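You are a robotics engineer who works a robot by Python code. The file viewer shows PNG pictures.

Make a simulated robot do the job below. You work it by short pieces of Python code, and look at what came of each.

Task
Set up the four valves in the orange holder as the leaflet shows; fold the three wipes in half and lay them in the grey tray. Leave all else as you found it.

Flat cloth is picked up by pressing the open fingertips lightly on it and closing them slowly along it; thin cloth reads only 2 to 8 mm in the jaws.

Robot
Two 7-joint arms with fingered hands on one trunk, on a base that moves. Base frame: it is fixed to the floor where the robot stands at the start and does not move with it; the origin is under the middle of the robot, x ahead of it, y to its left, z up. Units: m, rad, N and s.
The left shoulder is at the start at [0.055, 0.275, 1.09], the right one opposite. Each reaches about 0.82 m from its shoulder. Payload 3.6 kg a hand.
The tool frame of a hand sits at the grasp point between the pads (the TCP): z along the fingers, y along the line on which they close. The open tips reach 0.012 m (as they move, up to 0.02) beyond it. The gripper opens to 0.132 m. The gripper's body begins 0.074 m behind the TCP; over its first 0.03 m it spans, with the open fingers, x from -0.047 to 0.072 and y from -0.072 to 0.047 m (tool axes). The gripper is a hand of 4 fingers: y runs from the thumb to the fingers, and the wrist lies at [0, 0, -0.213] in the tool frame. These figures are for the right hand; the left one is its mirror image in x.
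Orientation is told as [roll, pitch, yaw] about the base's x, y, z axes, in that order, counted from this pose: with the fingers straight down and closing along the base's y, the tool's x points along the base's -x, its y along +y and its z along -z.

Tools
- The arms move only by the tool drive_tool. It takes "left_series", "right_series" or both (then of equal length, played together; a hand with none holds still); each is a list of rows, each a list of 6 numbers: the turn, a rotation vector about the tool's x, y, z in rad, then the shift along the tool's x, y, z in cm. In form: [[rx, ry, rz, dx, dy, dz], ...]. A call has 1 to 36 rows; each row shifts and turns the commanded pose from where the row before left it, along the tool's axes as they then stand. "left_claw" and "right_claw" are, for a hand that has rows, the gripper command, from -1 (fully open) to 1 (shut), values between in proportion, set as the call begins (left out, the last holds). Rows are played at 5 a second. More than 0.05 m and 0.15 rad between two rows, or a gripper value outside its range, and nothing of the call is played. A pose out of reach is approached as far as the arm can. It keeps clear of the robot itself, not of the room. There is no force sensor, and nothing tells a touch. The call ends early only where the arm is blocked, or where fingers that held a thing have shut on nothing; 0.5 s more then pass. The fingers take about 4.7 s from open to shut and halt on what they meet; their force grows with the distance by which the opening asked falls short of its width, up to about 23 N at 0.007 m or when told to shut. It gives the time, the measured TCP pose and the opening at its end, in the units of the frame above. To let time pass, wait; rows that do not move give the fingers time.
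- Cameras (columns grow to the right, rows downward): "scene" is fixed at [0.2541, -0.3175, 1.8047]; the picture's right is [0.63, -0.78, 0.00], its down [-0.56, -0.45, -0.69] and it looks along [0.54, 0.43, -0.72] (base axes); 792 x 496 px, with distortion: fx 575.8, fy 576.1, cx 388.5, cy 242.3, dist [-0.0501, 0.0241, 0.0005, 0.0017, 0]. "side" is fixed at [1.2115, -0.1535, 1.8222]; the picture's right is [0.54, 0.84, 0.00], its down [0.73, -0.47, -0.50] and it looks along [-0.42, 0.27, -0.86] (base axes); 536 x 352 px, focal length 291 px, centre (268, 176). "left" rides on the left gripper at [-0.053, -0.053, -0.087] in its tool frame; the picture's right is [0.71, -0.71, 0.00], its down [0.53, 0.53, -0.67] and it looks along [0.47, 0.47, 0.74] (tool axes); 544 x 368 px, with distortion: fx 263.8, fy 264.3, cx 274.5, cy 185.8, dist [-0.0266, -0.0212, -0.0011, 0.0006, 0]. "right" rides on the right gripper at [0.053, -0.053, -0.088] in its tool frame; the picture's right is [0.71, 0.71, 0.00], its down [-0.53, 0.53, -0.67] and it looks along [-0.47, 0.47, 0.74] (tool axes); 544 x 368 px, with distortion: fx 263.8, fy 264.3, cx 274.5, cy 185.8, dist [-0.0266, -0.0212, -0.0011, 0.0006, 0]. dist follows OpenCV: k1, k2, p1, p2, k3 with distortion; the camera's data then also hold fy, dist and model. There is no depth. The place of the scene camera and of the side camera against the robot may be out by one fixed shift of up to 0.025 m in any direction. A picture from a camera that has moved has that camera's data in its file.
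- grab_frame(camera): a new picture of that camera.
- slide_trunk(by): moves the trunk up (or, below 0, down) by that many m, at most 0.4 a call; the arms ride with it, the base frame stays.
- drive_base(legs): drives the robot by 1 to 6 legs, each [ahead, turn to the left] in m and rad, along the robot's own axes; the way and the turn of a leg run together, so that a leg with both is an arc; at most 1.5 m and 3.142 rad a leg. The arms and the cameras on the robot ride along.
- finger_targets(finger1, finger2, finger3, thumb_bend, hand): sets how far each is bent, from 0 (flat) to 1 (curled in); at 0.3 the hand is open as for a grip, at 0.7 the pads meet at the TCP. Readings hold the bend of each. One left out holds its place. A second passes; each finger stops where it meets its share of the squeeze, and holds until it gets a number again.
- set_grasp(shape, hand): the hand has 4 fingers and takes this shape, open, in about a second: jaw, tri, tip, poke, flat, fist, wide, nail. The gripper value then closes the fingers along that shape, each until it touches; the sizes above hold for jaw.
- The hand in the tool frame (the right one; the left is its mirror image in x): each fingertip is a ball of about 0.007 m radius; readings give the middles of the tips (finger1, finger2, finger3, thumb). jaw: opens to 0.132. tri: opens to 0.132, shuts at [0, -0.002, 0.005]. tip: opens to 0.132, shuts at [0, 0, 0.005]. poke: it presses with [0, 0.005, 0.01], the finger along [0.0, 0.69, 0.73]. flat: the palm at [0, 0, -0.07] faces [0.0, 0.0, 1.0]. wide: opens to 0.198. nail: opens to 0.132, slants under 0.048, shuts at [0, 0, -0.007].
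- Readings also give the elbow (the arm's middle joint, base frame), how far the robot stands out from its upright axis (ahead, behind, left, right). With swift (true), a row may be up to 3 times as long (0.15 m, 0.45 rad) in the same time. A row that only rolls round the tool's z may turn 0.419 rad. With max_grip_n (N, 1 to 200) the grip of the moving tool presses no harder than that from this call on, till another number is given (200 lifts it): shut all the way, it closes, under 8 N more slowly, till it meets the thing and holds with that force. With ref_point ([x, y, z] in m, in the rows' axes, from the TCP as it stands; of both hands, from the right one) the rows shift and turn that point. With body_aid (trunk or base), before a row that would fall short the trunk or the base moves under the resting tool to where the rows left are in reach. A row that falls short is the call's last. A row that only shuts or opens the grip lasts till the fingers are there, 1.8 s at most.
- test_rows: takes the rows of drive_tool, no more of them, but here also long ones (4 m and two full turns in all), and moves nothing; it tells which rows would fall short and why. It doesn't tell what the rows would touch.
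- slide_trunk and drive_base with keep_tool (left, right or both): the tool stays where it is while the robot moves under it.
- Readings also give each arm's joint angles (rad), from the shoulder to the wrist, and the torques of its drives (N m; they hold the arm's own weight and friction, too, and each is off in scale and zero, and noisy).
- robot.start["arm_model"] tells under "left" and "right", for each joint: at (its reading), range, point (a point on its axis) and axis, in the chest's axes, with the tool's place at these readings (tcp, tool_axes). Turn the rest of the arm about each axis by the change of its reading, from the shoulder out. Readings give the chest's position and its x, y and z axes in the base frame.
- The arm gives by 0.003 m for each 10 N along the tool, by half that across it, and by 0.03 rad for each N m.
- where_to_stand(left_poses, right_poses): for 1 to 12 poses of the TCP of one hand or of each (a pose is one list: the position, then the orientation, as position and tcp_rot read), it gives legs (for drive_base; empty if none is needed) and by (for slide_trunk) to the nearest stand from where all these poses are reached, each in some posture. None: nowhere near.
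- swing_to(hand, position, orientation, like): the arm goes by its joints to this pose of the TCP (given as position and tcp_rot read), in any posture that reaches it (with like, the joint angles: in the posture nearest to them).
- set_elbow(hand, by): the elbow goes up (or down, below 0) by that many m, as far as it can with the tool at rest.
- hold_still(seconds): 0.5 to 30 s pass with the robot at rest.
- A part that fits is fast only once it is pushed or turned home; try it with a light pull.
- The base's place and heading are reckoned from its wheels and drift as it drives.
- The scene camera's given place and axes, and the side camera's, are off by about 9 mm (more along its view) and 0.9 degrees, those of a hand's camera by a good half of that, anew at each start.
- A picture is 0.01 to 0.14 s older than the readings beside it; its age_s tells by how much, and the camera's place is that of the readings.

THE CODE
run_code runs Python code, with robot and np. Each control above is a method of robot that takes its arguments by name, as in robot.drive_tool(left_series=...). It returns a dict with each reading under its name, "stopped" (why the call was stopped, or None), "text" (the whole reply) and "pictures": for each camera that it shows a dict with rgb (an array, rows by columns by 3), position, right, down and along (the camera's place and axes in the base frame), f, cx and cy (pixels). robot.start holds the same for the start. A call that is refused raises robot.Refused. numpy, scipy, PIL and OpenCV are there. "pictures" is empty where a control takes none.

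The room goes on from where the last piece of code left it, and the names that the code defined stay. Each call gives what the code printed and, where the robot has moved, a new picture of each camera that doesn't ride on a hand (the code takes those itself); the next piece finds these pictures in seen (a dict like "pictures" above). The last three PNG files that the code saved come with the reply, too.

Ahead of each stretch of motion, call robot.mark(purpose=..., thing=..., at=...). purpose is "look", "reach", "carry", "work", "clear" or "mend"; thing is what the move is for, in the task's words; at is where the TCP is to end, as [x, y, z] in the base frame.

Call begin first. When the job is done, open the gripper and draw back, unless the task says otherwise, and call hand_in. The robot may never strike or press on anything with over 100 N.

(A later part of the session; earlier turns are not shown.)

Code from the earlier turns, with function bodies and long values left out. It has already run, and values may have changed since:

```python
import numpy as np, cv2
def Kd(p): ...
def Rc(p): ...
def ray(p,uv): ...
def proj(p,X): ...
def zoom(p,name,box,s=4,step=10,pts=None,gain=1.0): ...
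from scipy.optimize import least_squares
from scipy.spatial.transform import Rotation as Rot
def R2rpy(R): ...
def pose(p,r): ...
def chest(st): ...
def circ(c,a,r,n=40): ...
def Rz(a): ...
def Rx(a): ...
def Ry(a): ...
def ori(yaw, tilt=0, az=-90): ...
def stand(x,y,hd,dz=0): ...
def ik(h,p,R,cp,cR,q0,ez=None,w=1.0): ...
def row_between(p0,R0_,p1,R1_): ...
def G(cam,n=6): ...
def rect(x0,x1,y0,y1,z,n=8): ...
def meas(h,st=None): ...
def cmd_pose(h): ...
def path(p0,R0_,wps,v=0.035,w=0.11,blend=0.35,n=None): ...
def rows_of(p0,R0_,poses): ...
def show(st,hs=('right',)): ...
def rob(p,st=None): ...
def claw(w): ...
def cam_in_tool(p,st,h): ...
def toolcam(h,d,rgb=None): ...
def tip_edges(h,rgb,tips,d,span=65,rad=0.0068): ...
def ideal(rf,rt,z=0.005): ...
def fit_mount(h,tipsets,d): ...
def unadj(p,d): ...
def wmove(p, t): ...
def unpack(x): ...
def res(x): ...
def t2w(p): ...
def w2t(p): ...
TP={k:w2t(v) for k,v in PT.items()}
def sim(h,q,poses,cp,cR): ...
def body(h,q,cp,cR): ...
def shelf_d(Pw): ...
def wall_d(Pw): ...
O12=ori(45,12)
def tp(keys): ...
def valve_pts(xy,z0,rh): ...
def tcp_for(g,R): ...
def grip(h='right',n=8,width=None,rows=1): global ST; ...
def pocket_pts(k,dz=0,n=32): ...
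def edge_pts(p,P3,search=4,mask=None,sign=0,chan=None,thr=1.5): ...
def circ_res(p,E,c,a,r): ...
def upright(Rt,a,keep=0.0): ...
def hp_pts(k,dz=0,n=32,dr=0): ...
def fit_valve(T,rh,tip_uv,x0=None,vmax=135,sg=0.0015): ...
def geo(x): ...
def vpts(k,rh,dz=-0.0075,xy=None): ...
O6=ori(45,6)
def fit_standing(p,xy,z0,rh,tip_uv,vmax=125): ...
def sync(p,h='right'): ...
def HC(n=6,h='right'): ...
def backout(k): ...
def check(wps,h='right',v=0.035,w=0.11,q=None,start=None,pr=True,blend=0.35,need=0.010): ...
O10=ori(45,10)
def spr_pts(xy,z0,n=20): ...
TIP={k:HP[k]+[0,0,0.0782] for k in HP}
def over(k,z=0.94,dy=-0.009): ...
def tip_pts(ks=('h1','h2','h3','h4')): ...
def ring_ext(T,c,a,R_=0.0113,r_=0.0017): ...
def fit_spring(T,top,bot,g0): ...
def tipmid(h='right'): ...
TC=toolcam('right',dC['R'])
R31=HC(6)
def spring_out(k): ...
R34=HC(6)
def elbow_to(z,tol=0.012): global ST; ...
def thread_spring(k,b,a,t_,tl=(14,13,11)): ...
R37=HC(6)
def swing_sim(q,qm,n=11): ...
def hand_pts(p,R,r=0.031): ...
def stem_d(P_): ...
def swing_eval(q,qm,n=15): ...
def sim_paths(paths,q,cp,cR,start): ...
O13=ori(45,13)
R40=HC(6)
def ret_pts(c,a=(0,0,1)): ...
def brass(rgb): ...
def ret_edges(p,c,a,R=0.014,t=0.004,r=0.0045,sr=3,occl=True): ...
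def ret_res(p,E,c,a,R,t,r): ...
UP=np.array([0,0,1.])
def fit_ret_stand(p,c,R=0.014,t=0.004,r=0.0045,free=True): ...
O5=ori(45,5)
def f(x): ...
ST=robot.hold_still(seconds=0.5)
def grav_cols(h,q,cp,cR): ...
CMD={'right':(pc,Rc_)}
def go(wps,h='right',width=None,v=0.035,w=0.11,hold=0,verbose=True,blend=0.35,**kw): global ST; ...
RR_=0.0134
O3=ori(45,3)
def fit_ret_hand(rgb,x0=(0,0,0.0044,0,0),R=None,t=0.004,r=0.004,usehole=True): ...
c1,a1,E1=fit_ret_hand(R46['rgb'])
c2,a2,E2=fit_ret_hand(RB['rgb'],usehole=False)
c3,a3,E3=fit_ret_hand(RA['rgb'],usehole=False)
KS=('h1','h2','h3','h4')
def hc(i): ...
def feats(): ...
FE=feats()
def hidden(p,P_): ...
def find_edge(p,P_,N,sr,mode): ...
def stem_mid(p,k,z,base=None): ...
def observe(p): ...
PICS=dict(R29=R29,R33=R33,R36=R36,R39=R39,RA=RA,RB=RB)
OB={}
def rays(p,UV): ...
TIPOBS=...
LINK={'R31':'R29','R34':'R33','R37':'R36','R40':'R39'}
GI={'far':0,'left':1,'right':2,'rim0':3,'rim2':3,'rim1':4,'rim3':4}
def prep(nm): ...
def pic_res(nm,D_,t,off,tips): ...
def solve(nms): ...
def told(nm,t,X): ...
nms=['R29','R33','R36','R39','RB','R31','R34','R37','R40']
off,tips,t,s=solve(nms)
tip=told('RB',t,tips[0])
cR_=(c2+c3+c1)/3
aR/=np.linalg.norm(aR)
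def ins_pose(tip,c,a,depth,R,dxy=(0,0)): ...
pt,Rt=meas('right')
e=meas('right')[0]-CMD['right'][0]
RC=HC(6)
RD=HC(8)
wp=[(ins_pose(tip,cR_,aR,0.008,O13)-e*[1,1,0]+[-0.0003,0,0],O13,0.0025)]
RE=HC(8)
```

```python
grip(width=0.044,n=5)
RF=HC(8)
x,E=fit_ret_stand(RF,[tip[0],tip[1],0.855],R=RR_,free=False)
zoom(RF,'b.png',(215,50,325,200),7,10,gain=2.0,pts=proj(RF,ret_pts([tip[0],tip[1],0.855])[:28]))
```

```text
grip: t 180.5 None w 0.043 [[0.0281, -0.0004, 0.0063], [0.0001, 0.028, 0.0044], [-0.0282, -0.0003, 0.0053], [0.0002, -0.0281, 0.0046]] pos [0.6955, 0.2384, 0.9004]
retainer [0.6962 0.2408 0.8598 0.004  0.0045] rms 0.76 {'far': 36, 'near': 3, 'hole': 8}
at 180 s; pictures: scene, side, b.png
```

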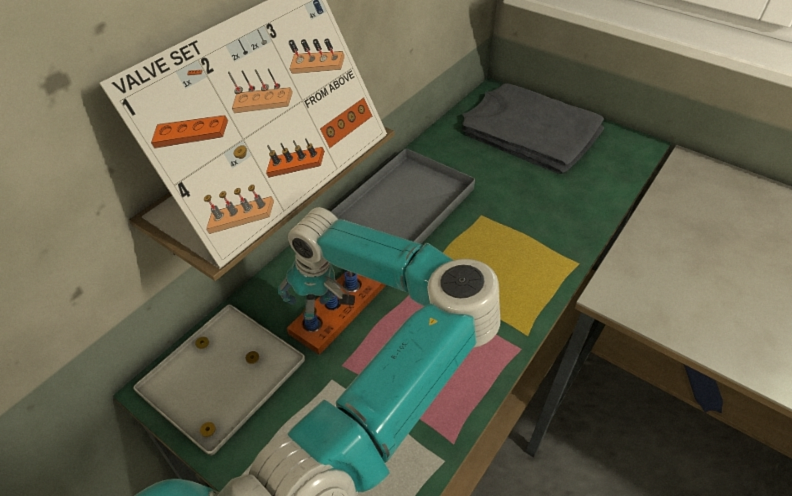

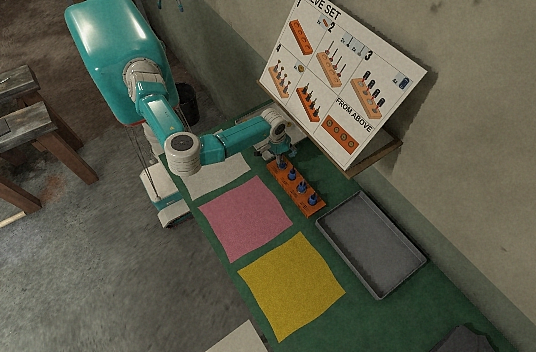

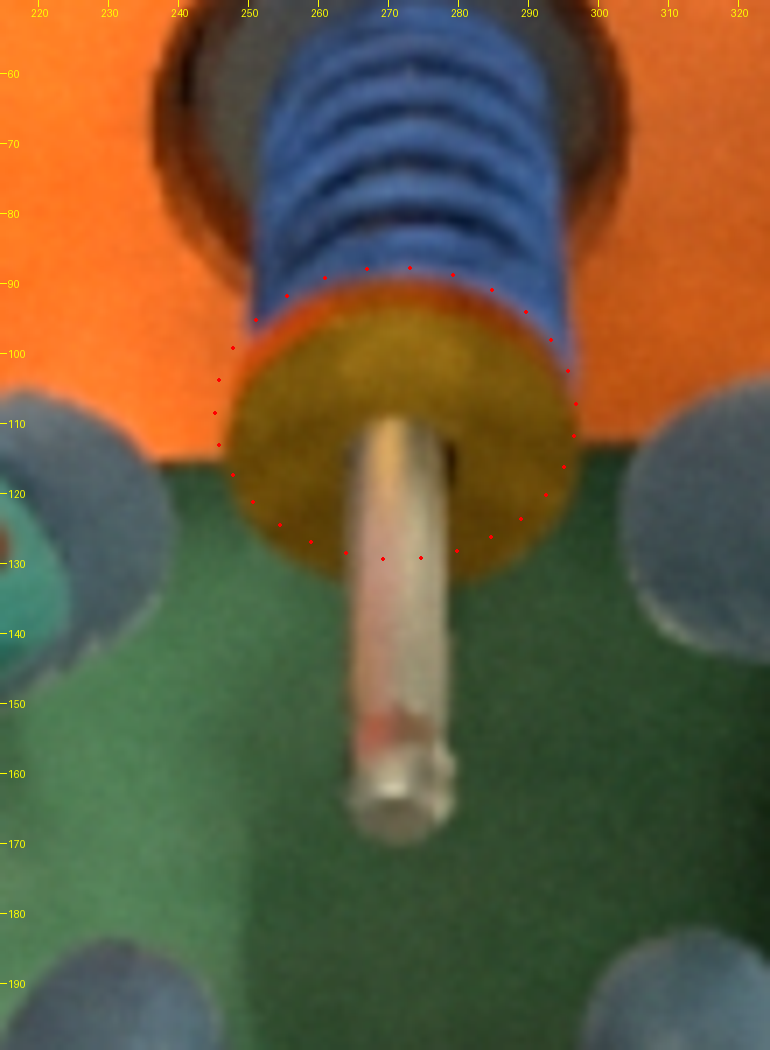

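```python
OFFT=np.array([-0.001,-0.003,0.005])
def ret_out():
    pt,Rt=CMD['right']; return [(pt+[0,-0.02,0.002],Rt,0.015),([pt[0]-0.012,0.19,0.89],O12,0.025)]
def to_ret(k):
    gp=TP[k]+OFFT; return gp,[([0.61,0.192,0.868],O10,0.04),([gp[0]+0.012,min(gp[1]-0.012,0.26),0.848],O5,0.035),([gp[0],gp[1]-0.001,0.838],O3,0.025)]
w1=ret_out();gp,w2=to_ret('Rc')
def ret_carry(k,pt): return [(pt+[0.002,-0.002,0.02],O5,0.012),([0.595,0.215,0.862],O13,0.035),([0.655,0.21,0.922],O13,0.035),([TIP[k][0]-0.03,0.226,0.928],O13,0.035),(np.array([TIP[k][0],TIP[k][1]-0.002,0.930]),O13,0.02)]
cp,cR=chest(ST);gg=gp+[0,0,0.005]
for ez in (None,1.10,1.06,1.03):
    q,e=check(w1,pr=False)
    if ez: q=ik('right',e[0],e[1],cp,cR,q,ez=ez)[0]
    print(ez,sim_paths([w2,[(gg,O3)],ret_carry('h2',gg)],q,cp,cR,e))
```

```text
None ['j2max 1.69 j4 1.89-2.09 j6 -1.47 sh 0.016 el 1.07-1.17', 'j2max 1.33 j4 1.86-1.87 j6 -1.46 sh 0.035 el 1.06-1.07', 'j2max 1.74 j4 1.53-2.10 j6 -1.44 sh 0.014 el 1.06-1.19']
1.1 ['j2max 1.46 j4 1.88-2.09 j6 -1.55 sh 0.016 el 1.05-1.10', 'j2max 1.26 j4 1.85-1.87 j6 -1.53 sh 0.038 el 1.04-1.05', 'j2max 1.58 j4 1.54-2.11 j6 -1.51 sh 0.014 el 1.04-1.14']
1.06 ['j2max 1.28 j4 1.88-2.10 j6 -1.65 sh 0.017 el 1.02-1.06', 'j2max 1.16 j4 1.85-1.87 j6 -1.63 sh 0.040 el 1.01-1.02', 'j2max 1.43 j4 1.54-2.11 j6 -1.61 sh 0.014 el 1.01-1.10']
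1.03 ['j2max 1.15 j4 1.88-2.11 j6 -1.74 sh 0.017 el 1.00-1.03', 'j2max 1.07 j4 1.85-1.86 j6 -1.72 sh 0.040 el 0.99-0.99', 'j2max 1.33 j4 1.55-2.12 j6 -1.70 sh 0.014 el 0.99-1.07']
at 180 s; pictures: none, as the robot has not moved
```

```python
robot.mark(purpose='clear',thing='retainer',at=[0.683,0.19,0.89]);check(w1);go(w1)
RG=HC(6)
robot.mark(purpose='reach',thing='retainer',at=[float(gp[0]),float(gp[1]),0.816])
elbow_to(1.035);CMD['right']=cmd_pose('right')
check(w2);go(w2,width=0.041)
R47=HC(8);x47,E47=fit_ret_stand(R47,gp,R=RR_,free=False)
zoom(RG,'a.png',(100,80,330,260),5,10,gain=1.8)
zoom(R47,'b.png',(215,70,335,190),6,10,gain=1.7,pts=np.vstack(list(E47.values())))
```

```text
4 rows; clearances {('wrist', 'shelf'): (0.0237, 0), ('neck', 'shelf'): (0.0286, 0)} | end elbow [ 0.6914 -0.1409  1.1376] max j4 1.94 max j2 1.61 min j6 -1.23
5 rows; t 181.8 None err mm [ 0.5  0.4 -0.7] pos [0.6837 0.1904 0.8893] w 0.0432 elbow [0.6911, -0.1431, 1.133] q [-0.661, 1.466, 0.532, 1.946, 1.478, -1.244, -0.653] tau [1.85, 8.16, 4.72, 0.59]
elbow [0.6739, -0.137, 1.0349] 183.0
8 rows; clearances {('wrist', 'shelf'): (0.017, 4)} | end elbow [ 0.6556 -0.0031  1.0031] max j4 2.1 max j2 1.17 min j6 -1.73
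8 rows; t 185.0 None err mm [ 0.7  0.3 -0. ] pos [0.5688 0.28   0.838 ] w 0.0407 elbow [0.6561, -0.0029, 1.003] q [0.236, 1.098, -0.126, 1.88, 1.133, -1.737, -0.387] tau [6.57, 8.76, 4.17, 2.87]
retainer [0.5674 0.281  0.8113 0.004  0.0041] rms 2.06 {'far': 48, 'near': 35, 'hole': 36}
at 185 s; pictures: scene, side, a.png, b.png
```

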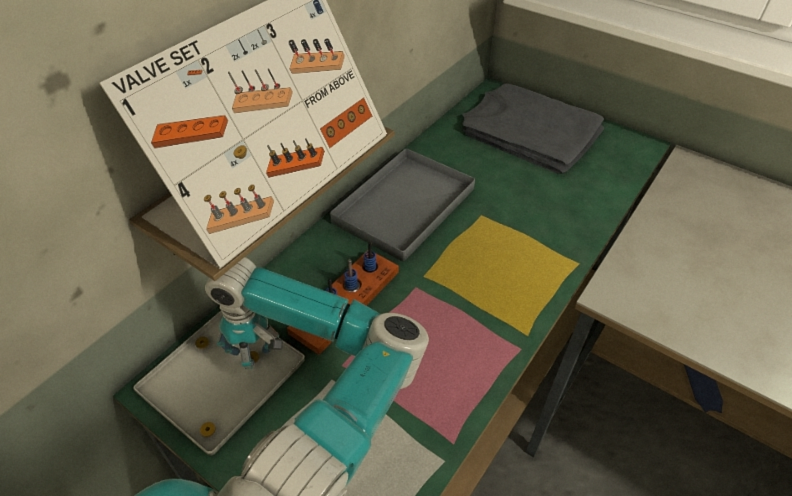

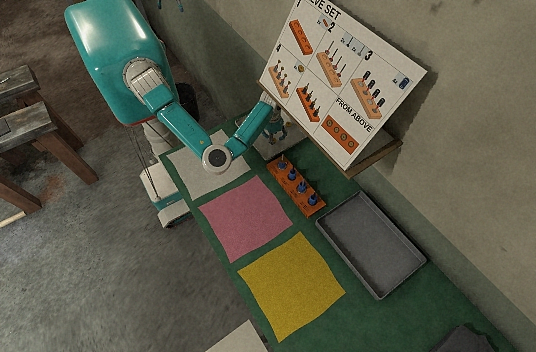

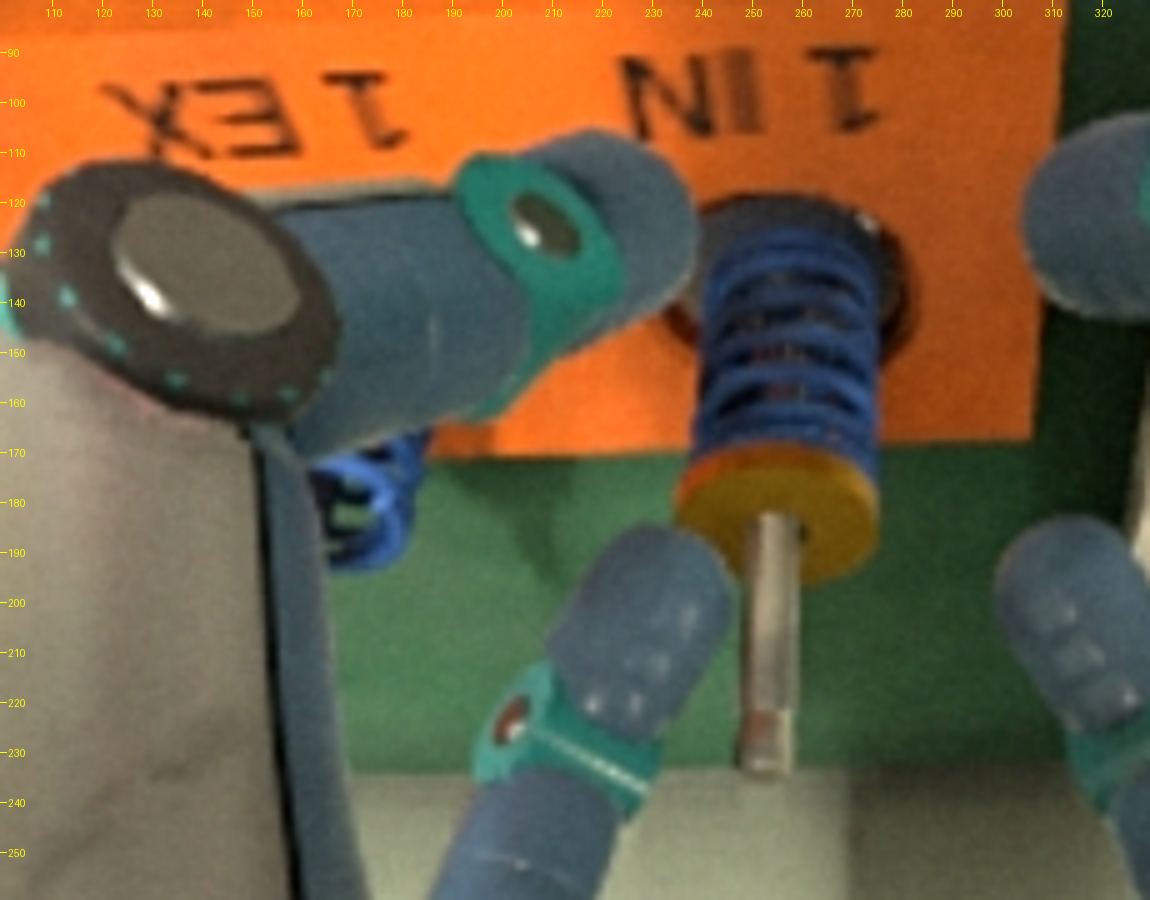

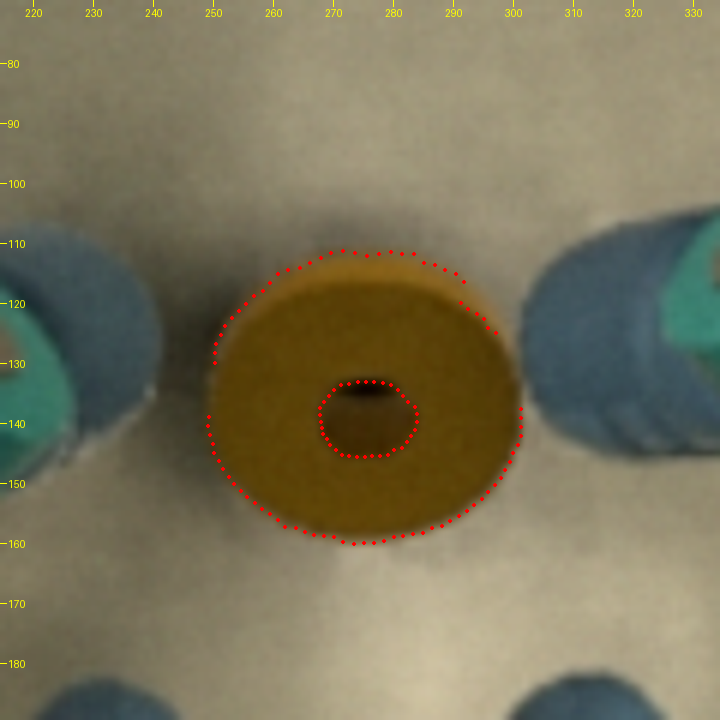

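```python
def pick_ret(x):
    g=np.array([x[0],x[1]-0.0002,x[2]+0.0043])
    wp=[(g+[0,0,0.011],O3,0.012),(g,O3,0.007)]
    check(wp);go(wp)
    grip(n=5); p=HC(6); return p,fit_ret_hand(p['rgb'])
R48,(c1,a1,_)=pick_ret(x47)
zoom(R48,'a.png',(215,110,330,220),6,10,gain=1.8)
assert ST['right_grip_width']>0.018
robot.mark(purpose='carry',thing='retainer',at=[0.761,0.243,0.90])
wp=ret_carry('h2',CMD['right'][0]);check(wp);go(wp)
RB2=HC(12);c2,a2,_=fit_ret_hand(RB2['rgb'],usehole=False)
PICS['RB2']=RB2;OB['RB2']=observe(RB2)
zoom(RB2,'b.png',(225,95,315,200),9,10,gain=2.0,pts=proj(RB2,circ(told('RB',t,tips[1]),UP,0.0028,8)))
```

```text
4 rows; clearances {} | end elbow [ 0.6508 -0.0052  0.9929] max j4 1.87 max j2 1.09 min j6 -1.73
4 rows; t 186.1 None err mm [ 0.3 -0.8  0.1] pos [0.5677 0.2801 0.8156] w 0.0407 elbow [0.652, -0.0059, 0.994] q [0.218, 1.073, -0.155, 1.857, 1.094, -1.693, -0.4] tau [6.92, 8.81, 4.58, 2.96]
grip: t 187.5 None w 0.023 [[0.0186, 0.0, 0.0052], [-0.0002, 0.0179, 0.0056], [-0.018, -0.0009, 0.0048], [0.0, -0.0168, 0.0053]] pos [0.5675, 0.2802, 0.8161]
in hand [-0.0007  0.0008  0.0036 -0.0319  0.0407] rms 1.56 {'far': 24, 'near': 10, 'hole': 36}
14 rows; clearances {('wrist', 'shelf'): (0.0144, 13), ('neck', 'shelf'): (0.0141, 13)} | end elbow [ 0.69   -0.0791  1.0765] max j4 2.12 max j2 1.34 min j6 -1.69
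14 rows; t 190.8 None err mm [ 0.6 -0.2  0.6] pos [0.762  0.2424 0.9306] w 0.023 elbow [0.6902, -0.078, 1.075] q [-0.113, 1.335, 0.41, 1.55, 1.36, -1.602, -0.937] tau [3.56, 11.73, 5.05, 2.18]
in hand [-0.001   0.0013  0.0045  0.0055  0.0461] rms 0.53 {'far': 24, 'near': 11, 'hole': 0}
at 191 s; pictures: scene, side, a.png, b.png
```

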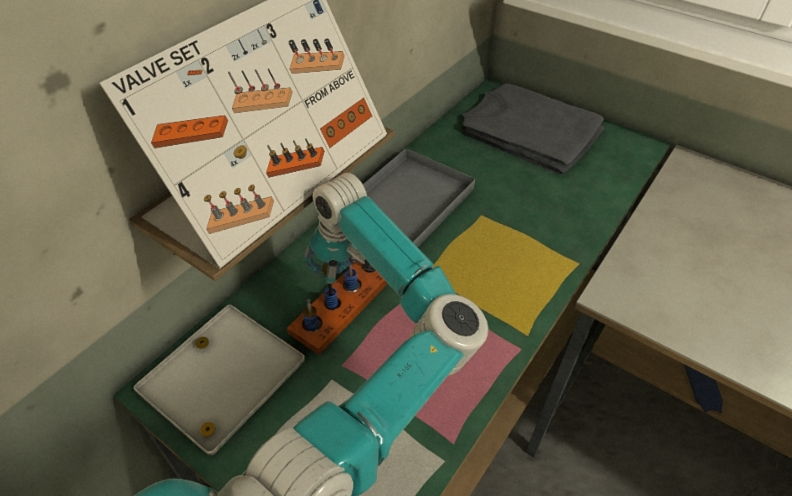

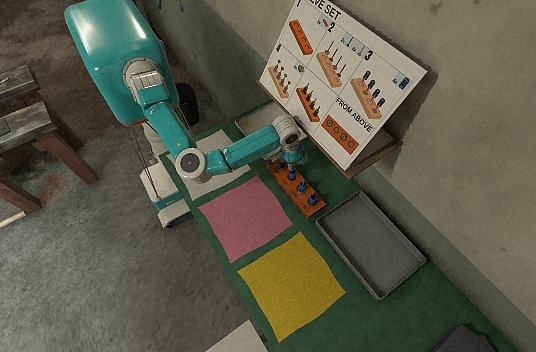

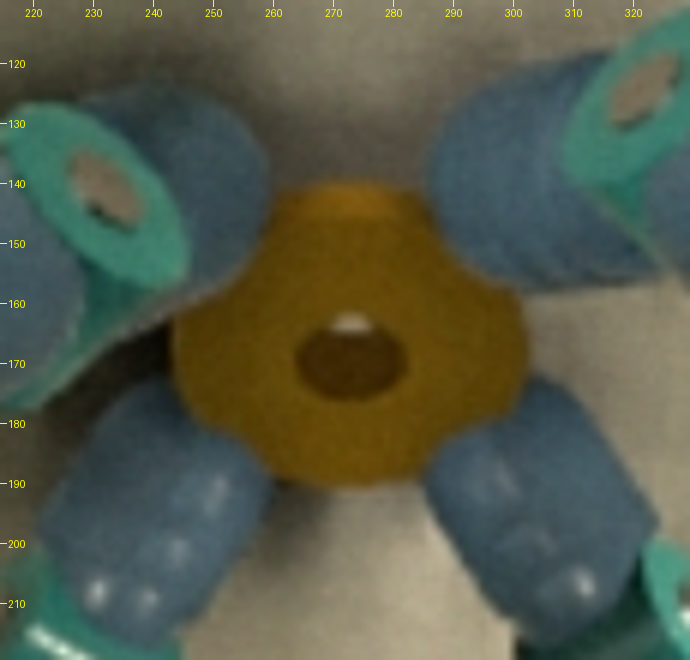

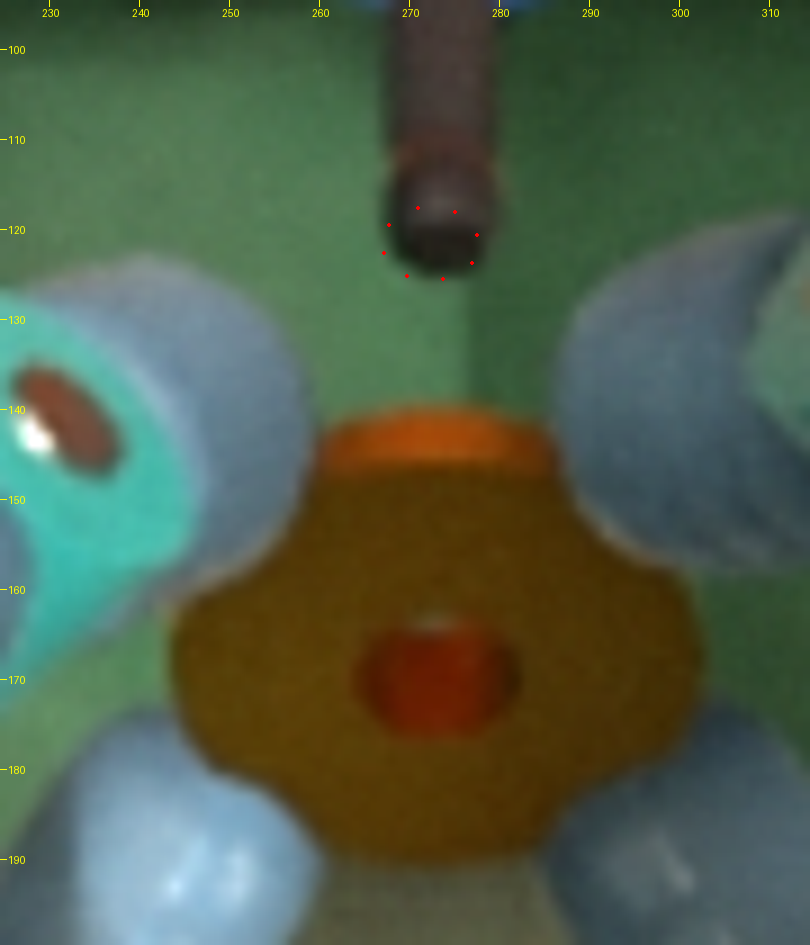

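```python
TIPOBS['RB2']=dict(h2=(273.1,121.9))
nms.append('RB2');off,tips,t,s=solve(nms);tip=told('RB2',t,tips[1]);print(s.cost,np.round(t['RB2']*1000,1),tip)
def thread_ret(tip,c,a,R=O13,depth=0.004):
    wp=[(ins_pose(tip,c,a,-0.004,R),R,0.008)]
    check(wp);go(wp)
    e=meas('right')[0]-CMD['right'][0]
    wp=[(ins_pose(tip,c,a,0.0,R)-e*[.5,.5,0],R,0.0025),(ins_pose(tip,c,a,depth,R)-e*[.5,.5,0],R,0.0025)]
    check(wp);go(wp)
    p=HC(8);c_,a_,_=fit_ret_hand(p['rgb'],usehole=False);print('shift in hand mm',np.round((c_-c)*1000,1));return p
cR_=0.6*c2+0.4*c1;aR=a1+a2;aR/=np.linalg.norm(aR)
RE2=thread_ret(tip,cR_,aR,depth=0.0075)
zoom(RE2,'b.png',(225,60,315,200),7,10,gain=2.0)
```

```text
102.44950011022206 [ 0.2  0.4  0.1  0.2  1.4 -1. ] [0.7616 0.2455 0.8939]
4 rows; clearances {('wrist', 'shelf'): (0.0136, 0), ('neck', 'shelf'): (0.0146, 0)} | end elbow [ 0.6874 -0.081   1.0644] max j4 1.55 max j2 1.33 min j6 -1.59
4 rows; t 192.0 None err mm [0.1 0.1 0. ] pos [0.7617 0.2415 0.9114] w 0.0232 elbow [0.6882, -0.081, 1.0659] q [-0.124, 1.307, 0.389, 1.552, 1.337, -1.569, -0.944] tau [3.86, 11.79, 4.57, 2.01]
7 rows; clearances {('wrist', 'shelf'): (0.0139, 0), ('neck', 'shelf'): (0.0189, 0)} | end elbow [ 0.686  -0.0811  1.0593] max j4 1.55 max j2 1.3 min j6 -1.57
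7 rows; t 193.8 None err mm [ 0.4 -0.5  0.5] pos [0.7619 0.2414 0.9005] w 0.0232 elbow [0.6861, -0.0819, 1.0612] q [-0.126, 1.292, 0.372, 1.548, 1.321, -1.55, -0.949] tau [4.48, 12.23, 4.65, 1.57]
in hand [-0.0013  0.0012  0.0047 -0.0098  0.0226] rms 0.47 {'far': 24, 'near': 11, 'hole': 0}
shift in hand mm [-0.4  0.1  0.6]
at 194 s; pictures: scene, side, b.png
```

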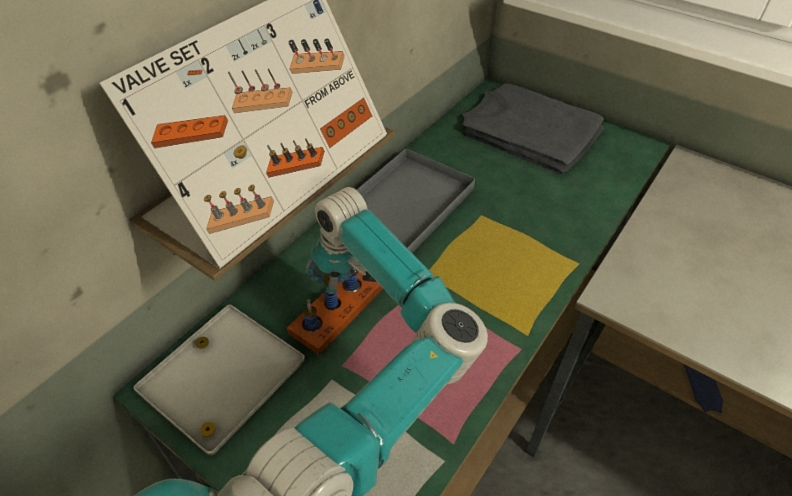

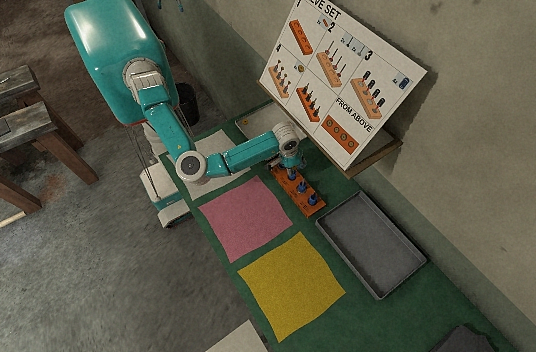

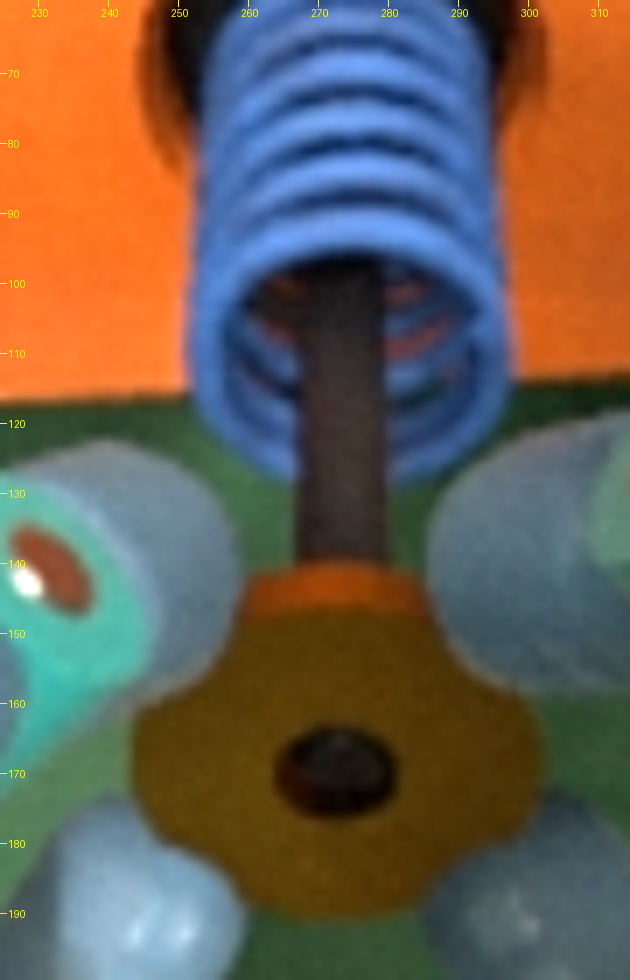

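```python
grip(width=0.044,n=5)
RF2=HC(8);x,E=fit_ret_stand(RF2,[tip[0],tip[1],0.859],R=RR_,free=False)
zoom(RF2,'a.png',(215,50,325,200),6,10,gain=2.0)
o,v=ray(TC,(394,133));print('knuckle of finger1',o+v*(-0.009-o[1])/v[1]);o,v=ray(TC,(344,108));print('last joint',o+v*(-0.008-o[1])/v[1])
w1=ret_out();gp=TP['Rd']+OFFT+[-0.0005,0,0]
w2=[([0.61,0.192,0.868],O10,0.04),([0.56,0.26,0.848],O6,0.035),([gp[0]+0.003,gp[1]-0.04,0.84],O5,0.035),([gp[0],gp[1]-0.003,0.838],O5,0.02)]
q,e=check(w1);q,e=check(w2,q=q,start=e);check([(gp+[0,0,0.0043],O3)],q=q,start=e,need=0.003)
```

```text
grip: t 194.9 None w 0.0437 [[0.027, 0.0003, 0.006], [0.0004, 0.0271, 0.0049], [-0.0284, 0.0004, 0.0052], [0.0003, -0.0277, 0.0052]] pos [0.762, 0.2418, 0.9006]
retainer [0.7612 0.2467 0.8586 0.004  0.0045] rms 1.62 {'far': 38, 'near': 3, 'hole': 24}
knuckle of finger1 [ 0.0495 -0.009  -0.0359]
last joint [ 0.0412 -0.008  -0.0094]
5 rows; clearances {('wrist', 'shelf'): (0.0175, 0), ('neck', 'shelf'): (0.0262, 0)} | end elbow [ 0.6802 -0.1314  1.0518] max j4 1.71 max j2 1.29 min j6 -1.55
14 rows; clearances {('wrist', 'shelf'): (0.0167, 6), ('fore', 'shelf'): (0.0298, 8), ('palm', 'wall'): (0.0269, 13)} | end elbow [0.6094 0.0929 1.0007] max j4 2.11 max j2 1.22 min j6 -1.72
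2 rows; clearances {('wrist', 'wall'): (0.025, 1), ('neck', 'wall'): (0.0287, 1), ('palm', 'wall'): (0.0211, 1)} | end elbow [0.6012 0.0986 0.9945] max j4 1.52 max j2 0.92 min j6 -1.7
at 195 s; pictures: scene, side, a.png
```

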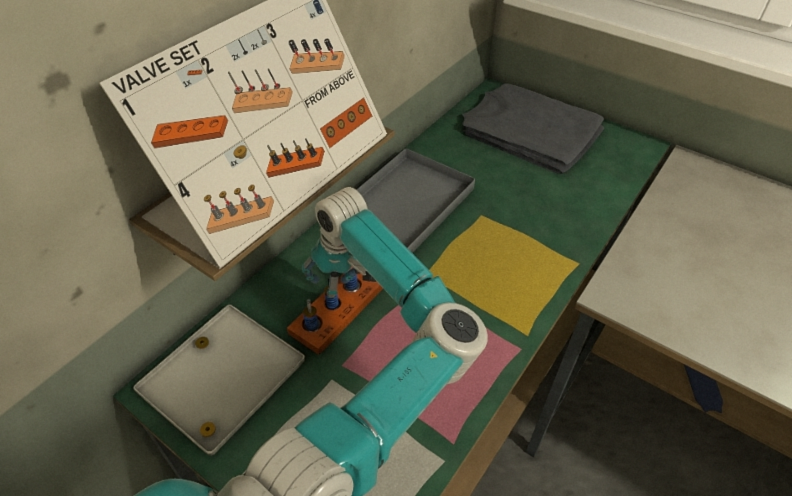

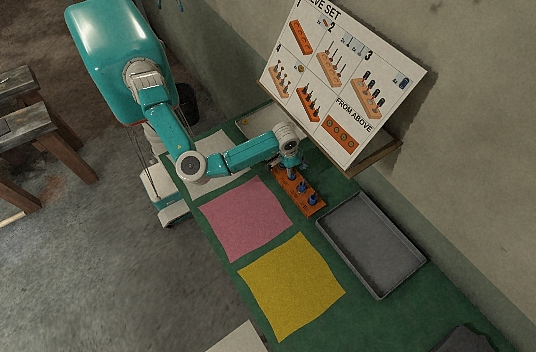

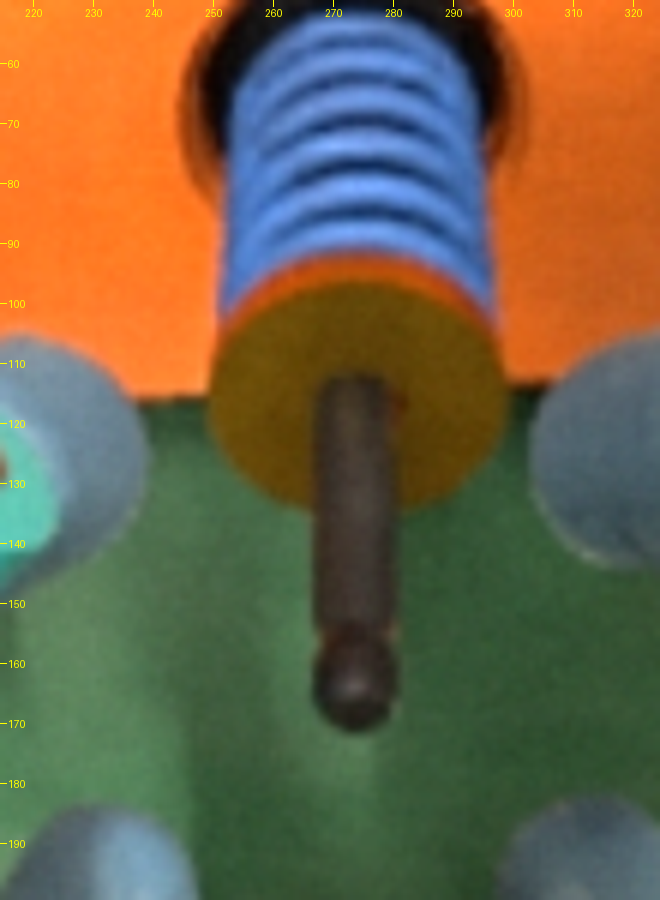

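```python
robot.mark(purpose='clear',thing='retainer',at=[0.75,0.19,0.89]);go(w1,width=0.039)
RG2=HC(6)
robot.mark(purpose='reach',thing='retainer',at=[float(gp[0]),float(gp[1]),0.816]);check(w2);go(w2)
R49=HC(8);x49,E49=fit_ret_stand(R49,gp,R=RR_,free=False)
zoom(RG2,'a.png',(200,80,430,260),5,10,gain=1.8)
zoom(R49,'b.png',(195,70,355,230),6,10,gain=1.9,pts=np.vstack(list(E49.values())))
```

```text
5 rows; t 196.2 None err mm [ 0.  -0.6  0.7] pos [0.7496 0.1894 0.8907] w 0.0391 elbow [0.6802, -0.1332, 1.0512] q [-0.361, 1.22, 0.56, 1.721, 1.318, -1.56, -0.93] tau [1.55, 10.51, 5.35, 2.08]
14 rows; clearances {('wrist', 'shelf'): (0.0167, 6), ('fore', 'shelf'): (0.0299, 8), ('palm', 'wall'): (0.0269, 13)} | end elbow [0.609  0.0929 1.0002] max j4 2.11 max j2 1.22 min j6 -1.72
14 rows; t 199.3 None err mm [ 0.1 -0.6  0.3] pos [0.5271 0.3839 0.8383] w 0.0391 elbow [0.6111, 0.0919, 1.0008] q [0.602, 0.939, -0.363, 1.569, 1.03, -1.717, -0.4] tau [10.95, 6.99, 4.36, 3.53]
retainer [0.5276 0.3861 0.811  0.004  0.004 ] rms 2.14 {'far': 49, 'near': 37, 'hole': 36}
at 199 s; pictures: scene, side, a.png, b.png
```

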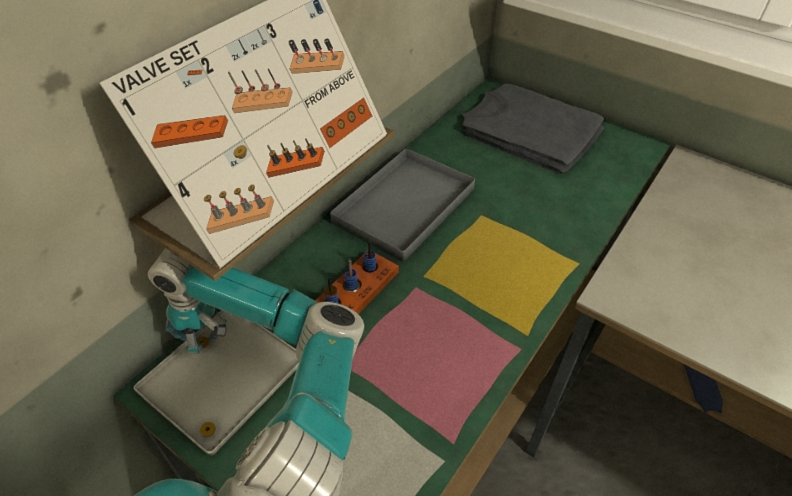

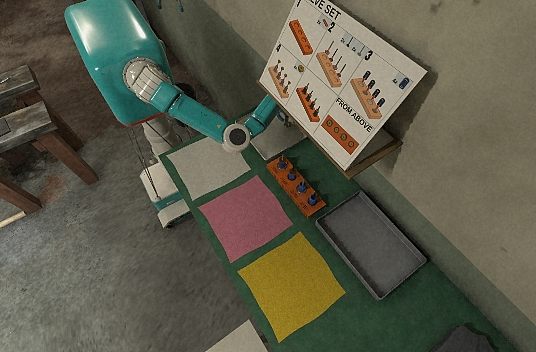

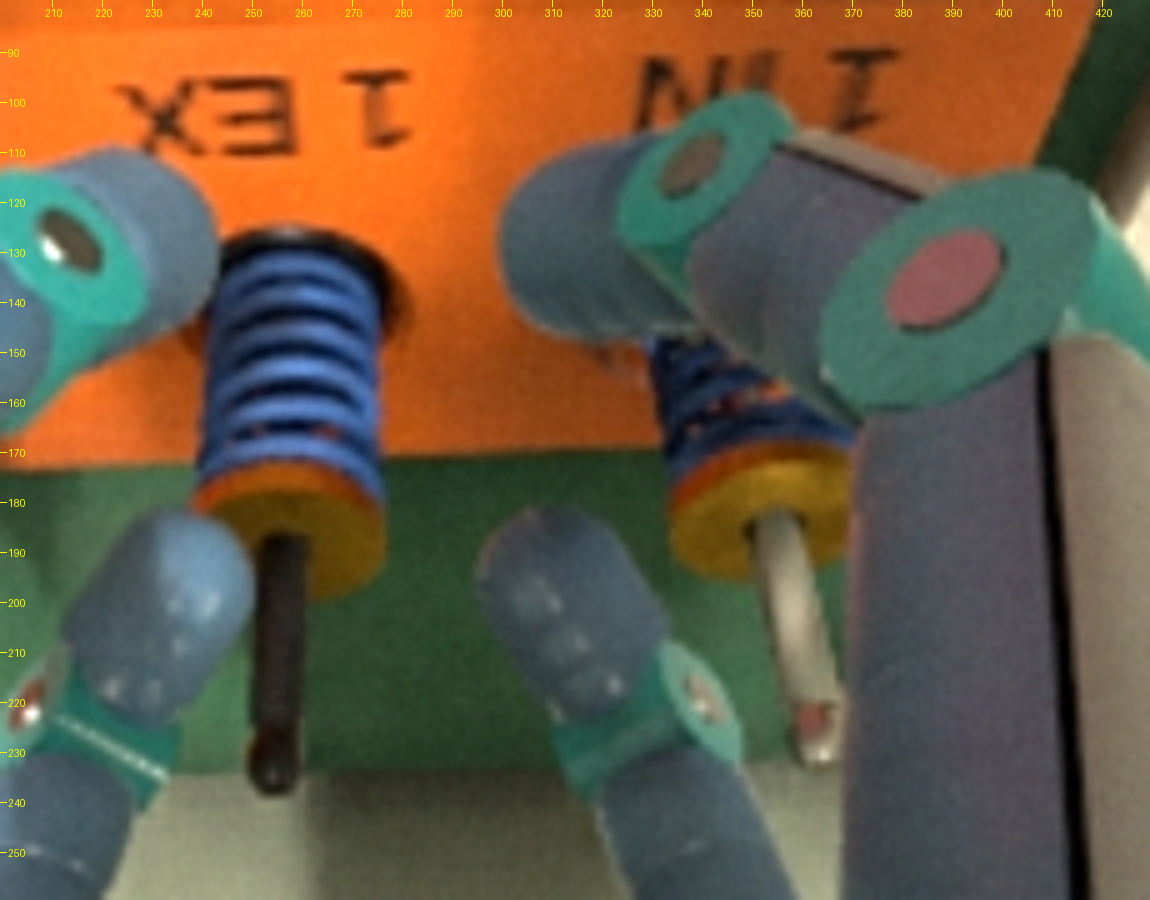

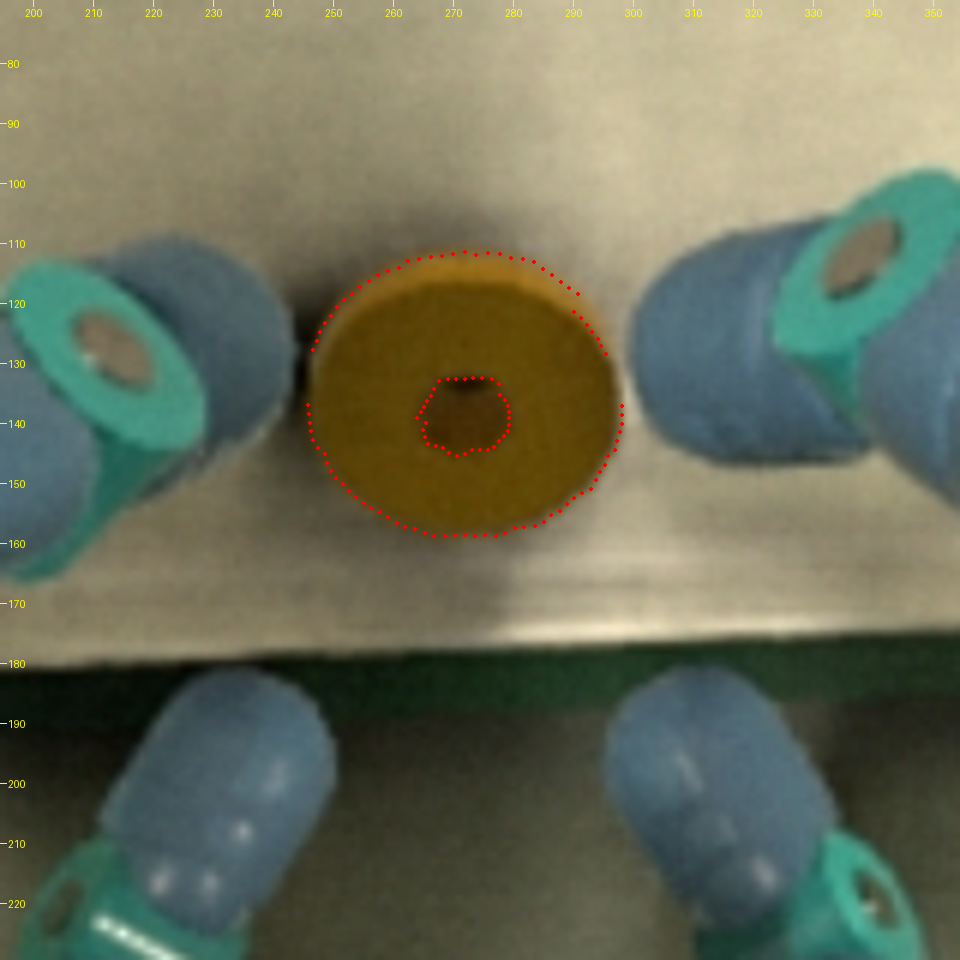

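```python
R,(c1,a1,_)=pick_ret(x49)
print(c1,a1,_)
zoom(R,'a.png',(170,90,400,300),s=3)
```

```text
4 rows; clearances {('wrist', 'wall'): (0.0265, 2), ('palm', 'wall'): (0.0226, 2)} | end elbow [0.6025 0.0973 0.9942] max j4 1.54 max j2 0.93 min j6 -1.71
4 rows; t 200.5 None err mm [-0.1 -0.9  0.8] pos [0.5275 0.3851 0.8161] w 0.0391 elbow [0.6041, 0.0963, 0.9948] q [0.607, 0.909, -0.393, 1.501, 1.014, -1.696, -0.429] tau [11.22, 7.06, 3.59, 2.79]
grip: t 201.9 None w 0.0237 [[0.0186, -0.0004, 0.0047], [-0.0001, 0.0192, 0.0049], [-0.0177, -0.0005, 0.0046], [0.0004, -0.0159, 0.0056]] pos [0.5277, 0.3855, 0.8155]
in hand [-0.0011  0.0022  0.004   0.0081  0.0563] rms 1.15 {'far': 24, 'near': 11, 'hole': 36}
[-0.0011  0.0022  0.004 ] [ 0.0081  0.0562 -0.9984] {'far': array([[244.5273, 172.2903],
       [245.4758, 173.7408],
       [245.7114, 175.2393],
       [246.2178, 176.6718],
       [246.8252, 178.0673],
       [247.6786, 179.344 ],
       [267.1472, 192.097 ],
       [269.0226, 192.3851],
       [270.9318, 192.4063],
       [272.8411, 192.4946],
       [274.7565, 192.4269],
       [276.6685, 192.276 ],
       [278.5995, 192.2374],
       [280.4366, 191.6132],
       [282.3176, 191.2973],
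       [301.0099, 178.555 ],
       [301.983 , 177.2398],
       [302.4502, 175.6905],
       [302.8214, 174.1572],
       [304.0674, 172.8597],
       [304.2607, 171.2628],
       [304.1055, 169.6586],
       [304.0969, 168.0888],
       [303.6122, 166.5675]]), 'near': array([[282.3157, 142.6273],
       [280.1709, 142.5687],
       [278.0624, 142.1135],
       [275.9064, 141.4667],
       [273.7014, 141.6179],
       [271.525 , 142.0324],
       [269.3621, 142.3766],
       [267.1766, 142.5821],
       [265.1017, 143.2488],
       [263.2149, 144.3731],
       [284.3869, 143.0331]]), 'hole': array([[276.9785, 164.8096],
       [275.3189, 166.6057],
       [273.9574, 166.5202],
       [272.3531, 165.6517],
       [271.009 , 166.2958],
       [269.5477, 166.571 ],
       [268.4402, 167.4229],
       [267.4929, 168.3304],
       [266.4323, 169.1304],
       [265.3046, 170.057 ],
       [265.2639, 171.3886],
       [265.3571, 172.6407],
       [265.6605, 173.8493],
       [266.4217, 174.8584],
       [267.2903, 175.7691],
       [268.3698, 176.4862],
       [269.529 , 177.1484],
       [270.8857, 177.4605],
       [272.2828, 177.6421],
       [273.7019, 177.8226],
       [275.1663, 177.9263],
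       [276.5575, 177.4359],
       [278.0419, 177.3779],
       [279.2779, 176.6718],
       [280.4851, 176.0258],
       [281.5902, 175.2708],
       [282.425 , 174.293 ],
       [282.7429, 173.0994],
       [283.4659, 172.0738],
       [283.6167, 170.8618],
       [283.3461, 169.6638],
       [282.6927, 168.606 ],
       [281.8919, 167.6353],
       [280.9437, 166.7175],
       [279.4175, 166.6434],
       [278.1203, 166.2908]])}
at 202 s; pictures: scene, side, a.png
```

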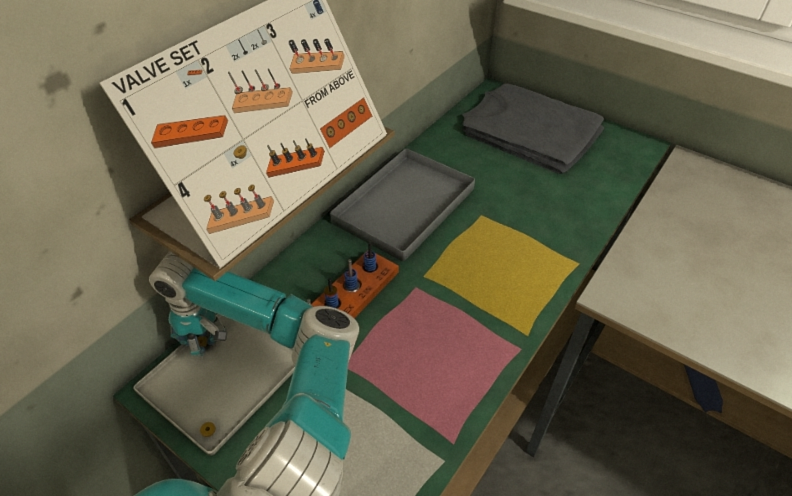

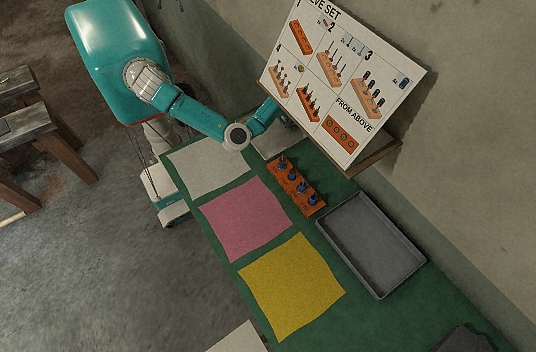

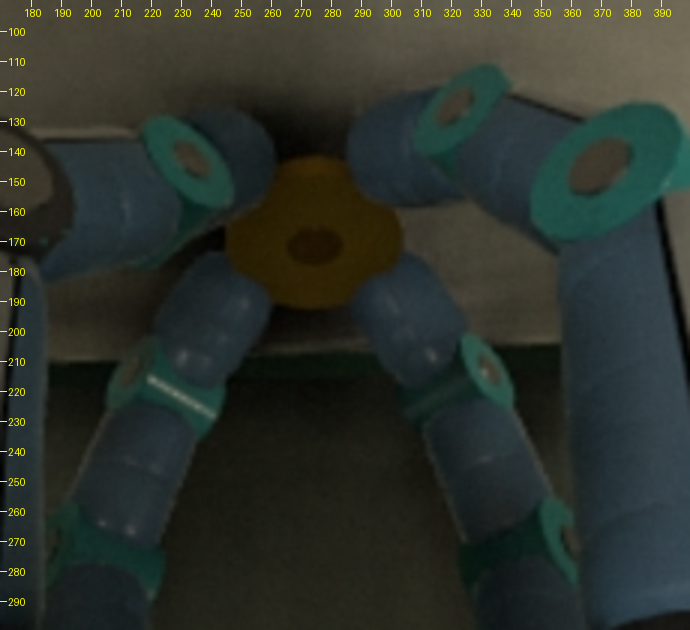

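```python
pt=CMD['right'][0]
wp=[(pt+[0.002,-0.004,0.02],O5,0.012),([0.555,0.27,0.845],O10,0.035)]+ret_carry('h3',pt)[1:]
try:
    qe,pe=check(wp)
    tip=TIP['h3']
    check([(ins_pose(tip,c1,a1,-0.004,O13),O13,0.008),(ins_pose(tip,c1,a1,0.0075,O13),O13,0.0025)],q=qe,start=pe)
except AssertionError as e: print(e)
```

```text
19 rows; clearances {('wrist', 'shelf'): (0.0104, 18), ('wrist', 'wall'): (0.0276, 0), ('neck', 'shelf'): (0.0142, 18), ('palm', 'wall'): (0.0232, 0)} | end elbow [ 0.6923 -0.0558  1.0952] max j4 2.13 max j2 1.41 min j6 -1.7
10 rows; clearances {('wrist', 'shelf'): (0.0102, 1), ('neck', 'shelf'): (0.0146, 0)} | end elbow [ 0.6901 -0.0588  1.0805] max j4 1.24 max j2 1.41 min j6 -1.53
at 202 s; pictures: none, as the robot has not moved
```

```python
robot.mark(purpose='carry',thing='retainer',at=[float(x) for x in wp[-1][0]])
go(wp)
RB3=HC(12); c2,a2,_=fit_ret_hand(RB3['rgb'],usehole=False)
PICS['RB3']=RB3;OB['RB3']=observe(RB3)
print(c2,a2)
print(proj(RB3,TIP['h3']))
zoom(RB3,'a.png',(215,60,335,210),s=6,gain=1.5)
```

```text
19 rows; t 206.2 None err mm [ 0.  -0.2  0.8] pos [0.8258 0.2451 0.9308] w 0.0239 elbow [0.692, -0.055, 1.0929] q [0.012, 1.401, 0.286, 1.237, 1.4, -1.555, -1.166] tau [3.89, 14.1, 4.84, 2.11]
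in hand [-0.0016  0.002   0.0046 -0.0211  0.0254] rms 0.73 {'far': 23, 'near': 11, 'hole': 0}
[-0.0016  0.002   0.0046] [-0.021   0.0254 -0.9995]
[272.8497 121.0921]
at 206 s; pictures: scene, side, a.png
```

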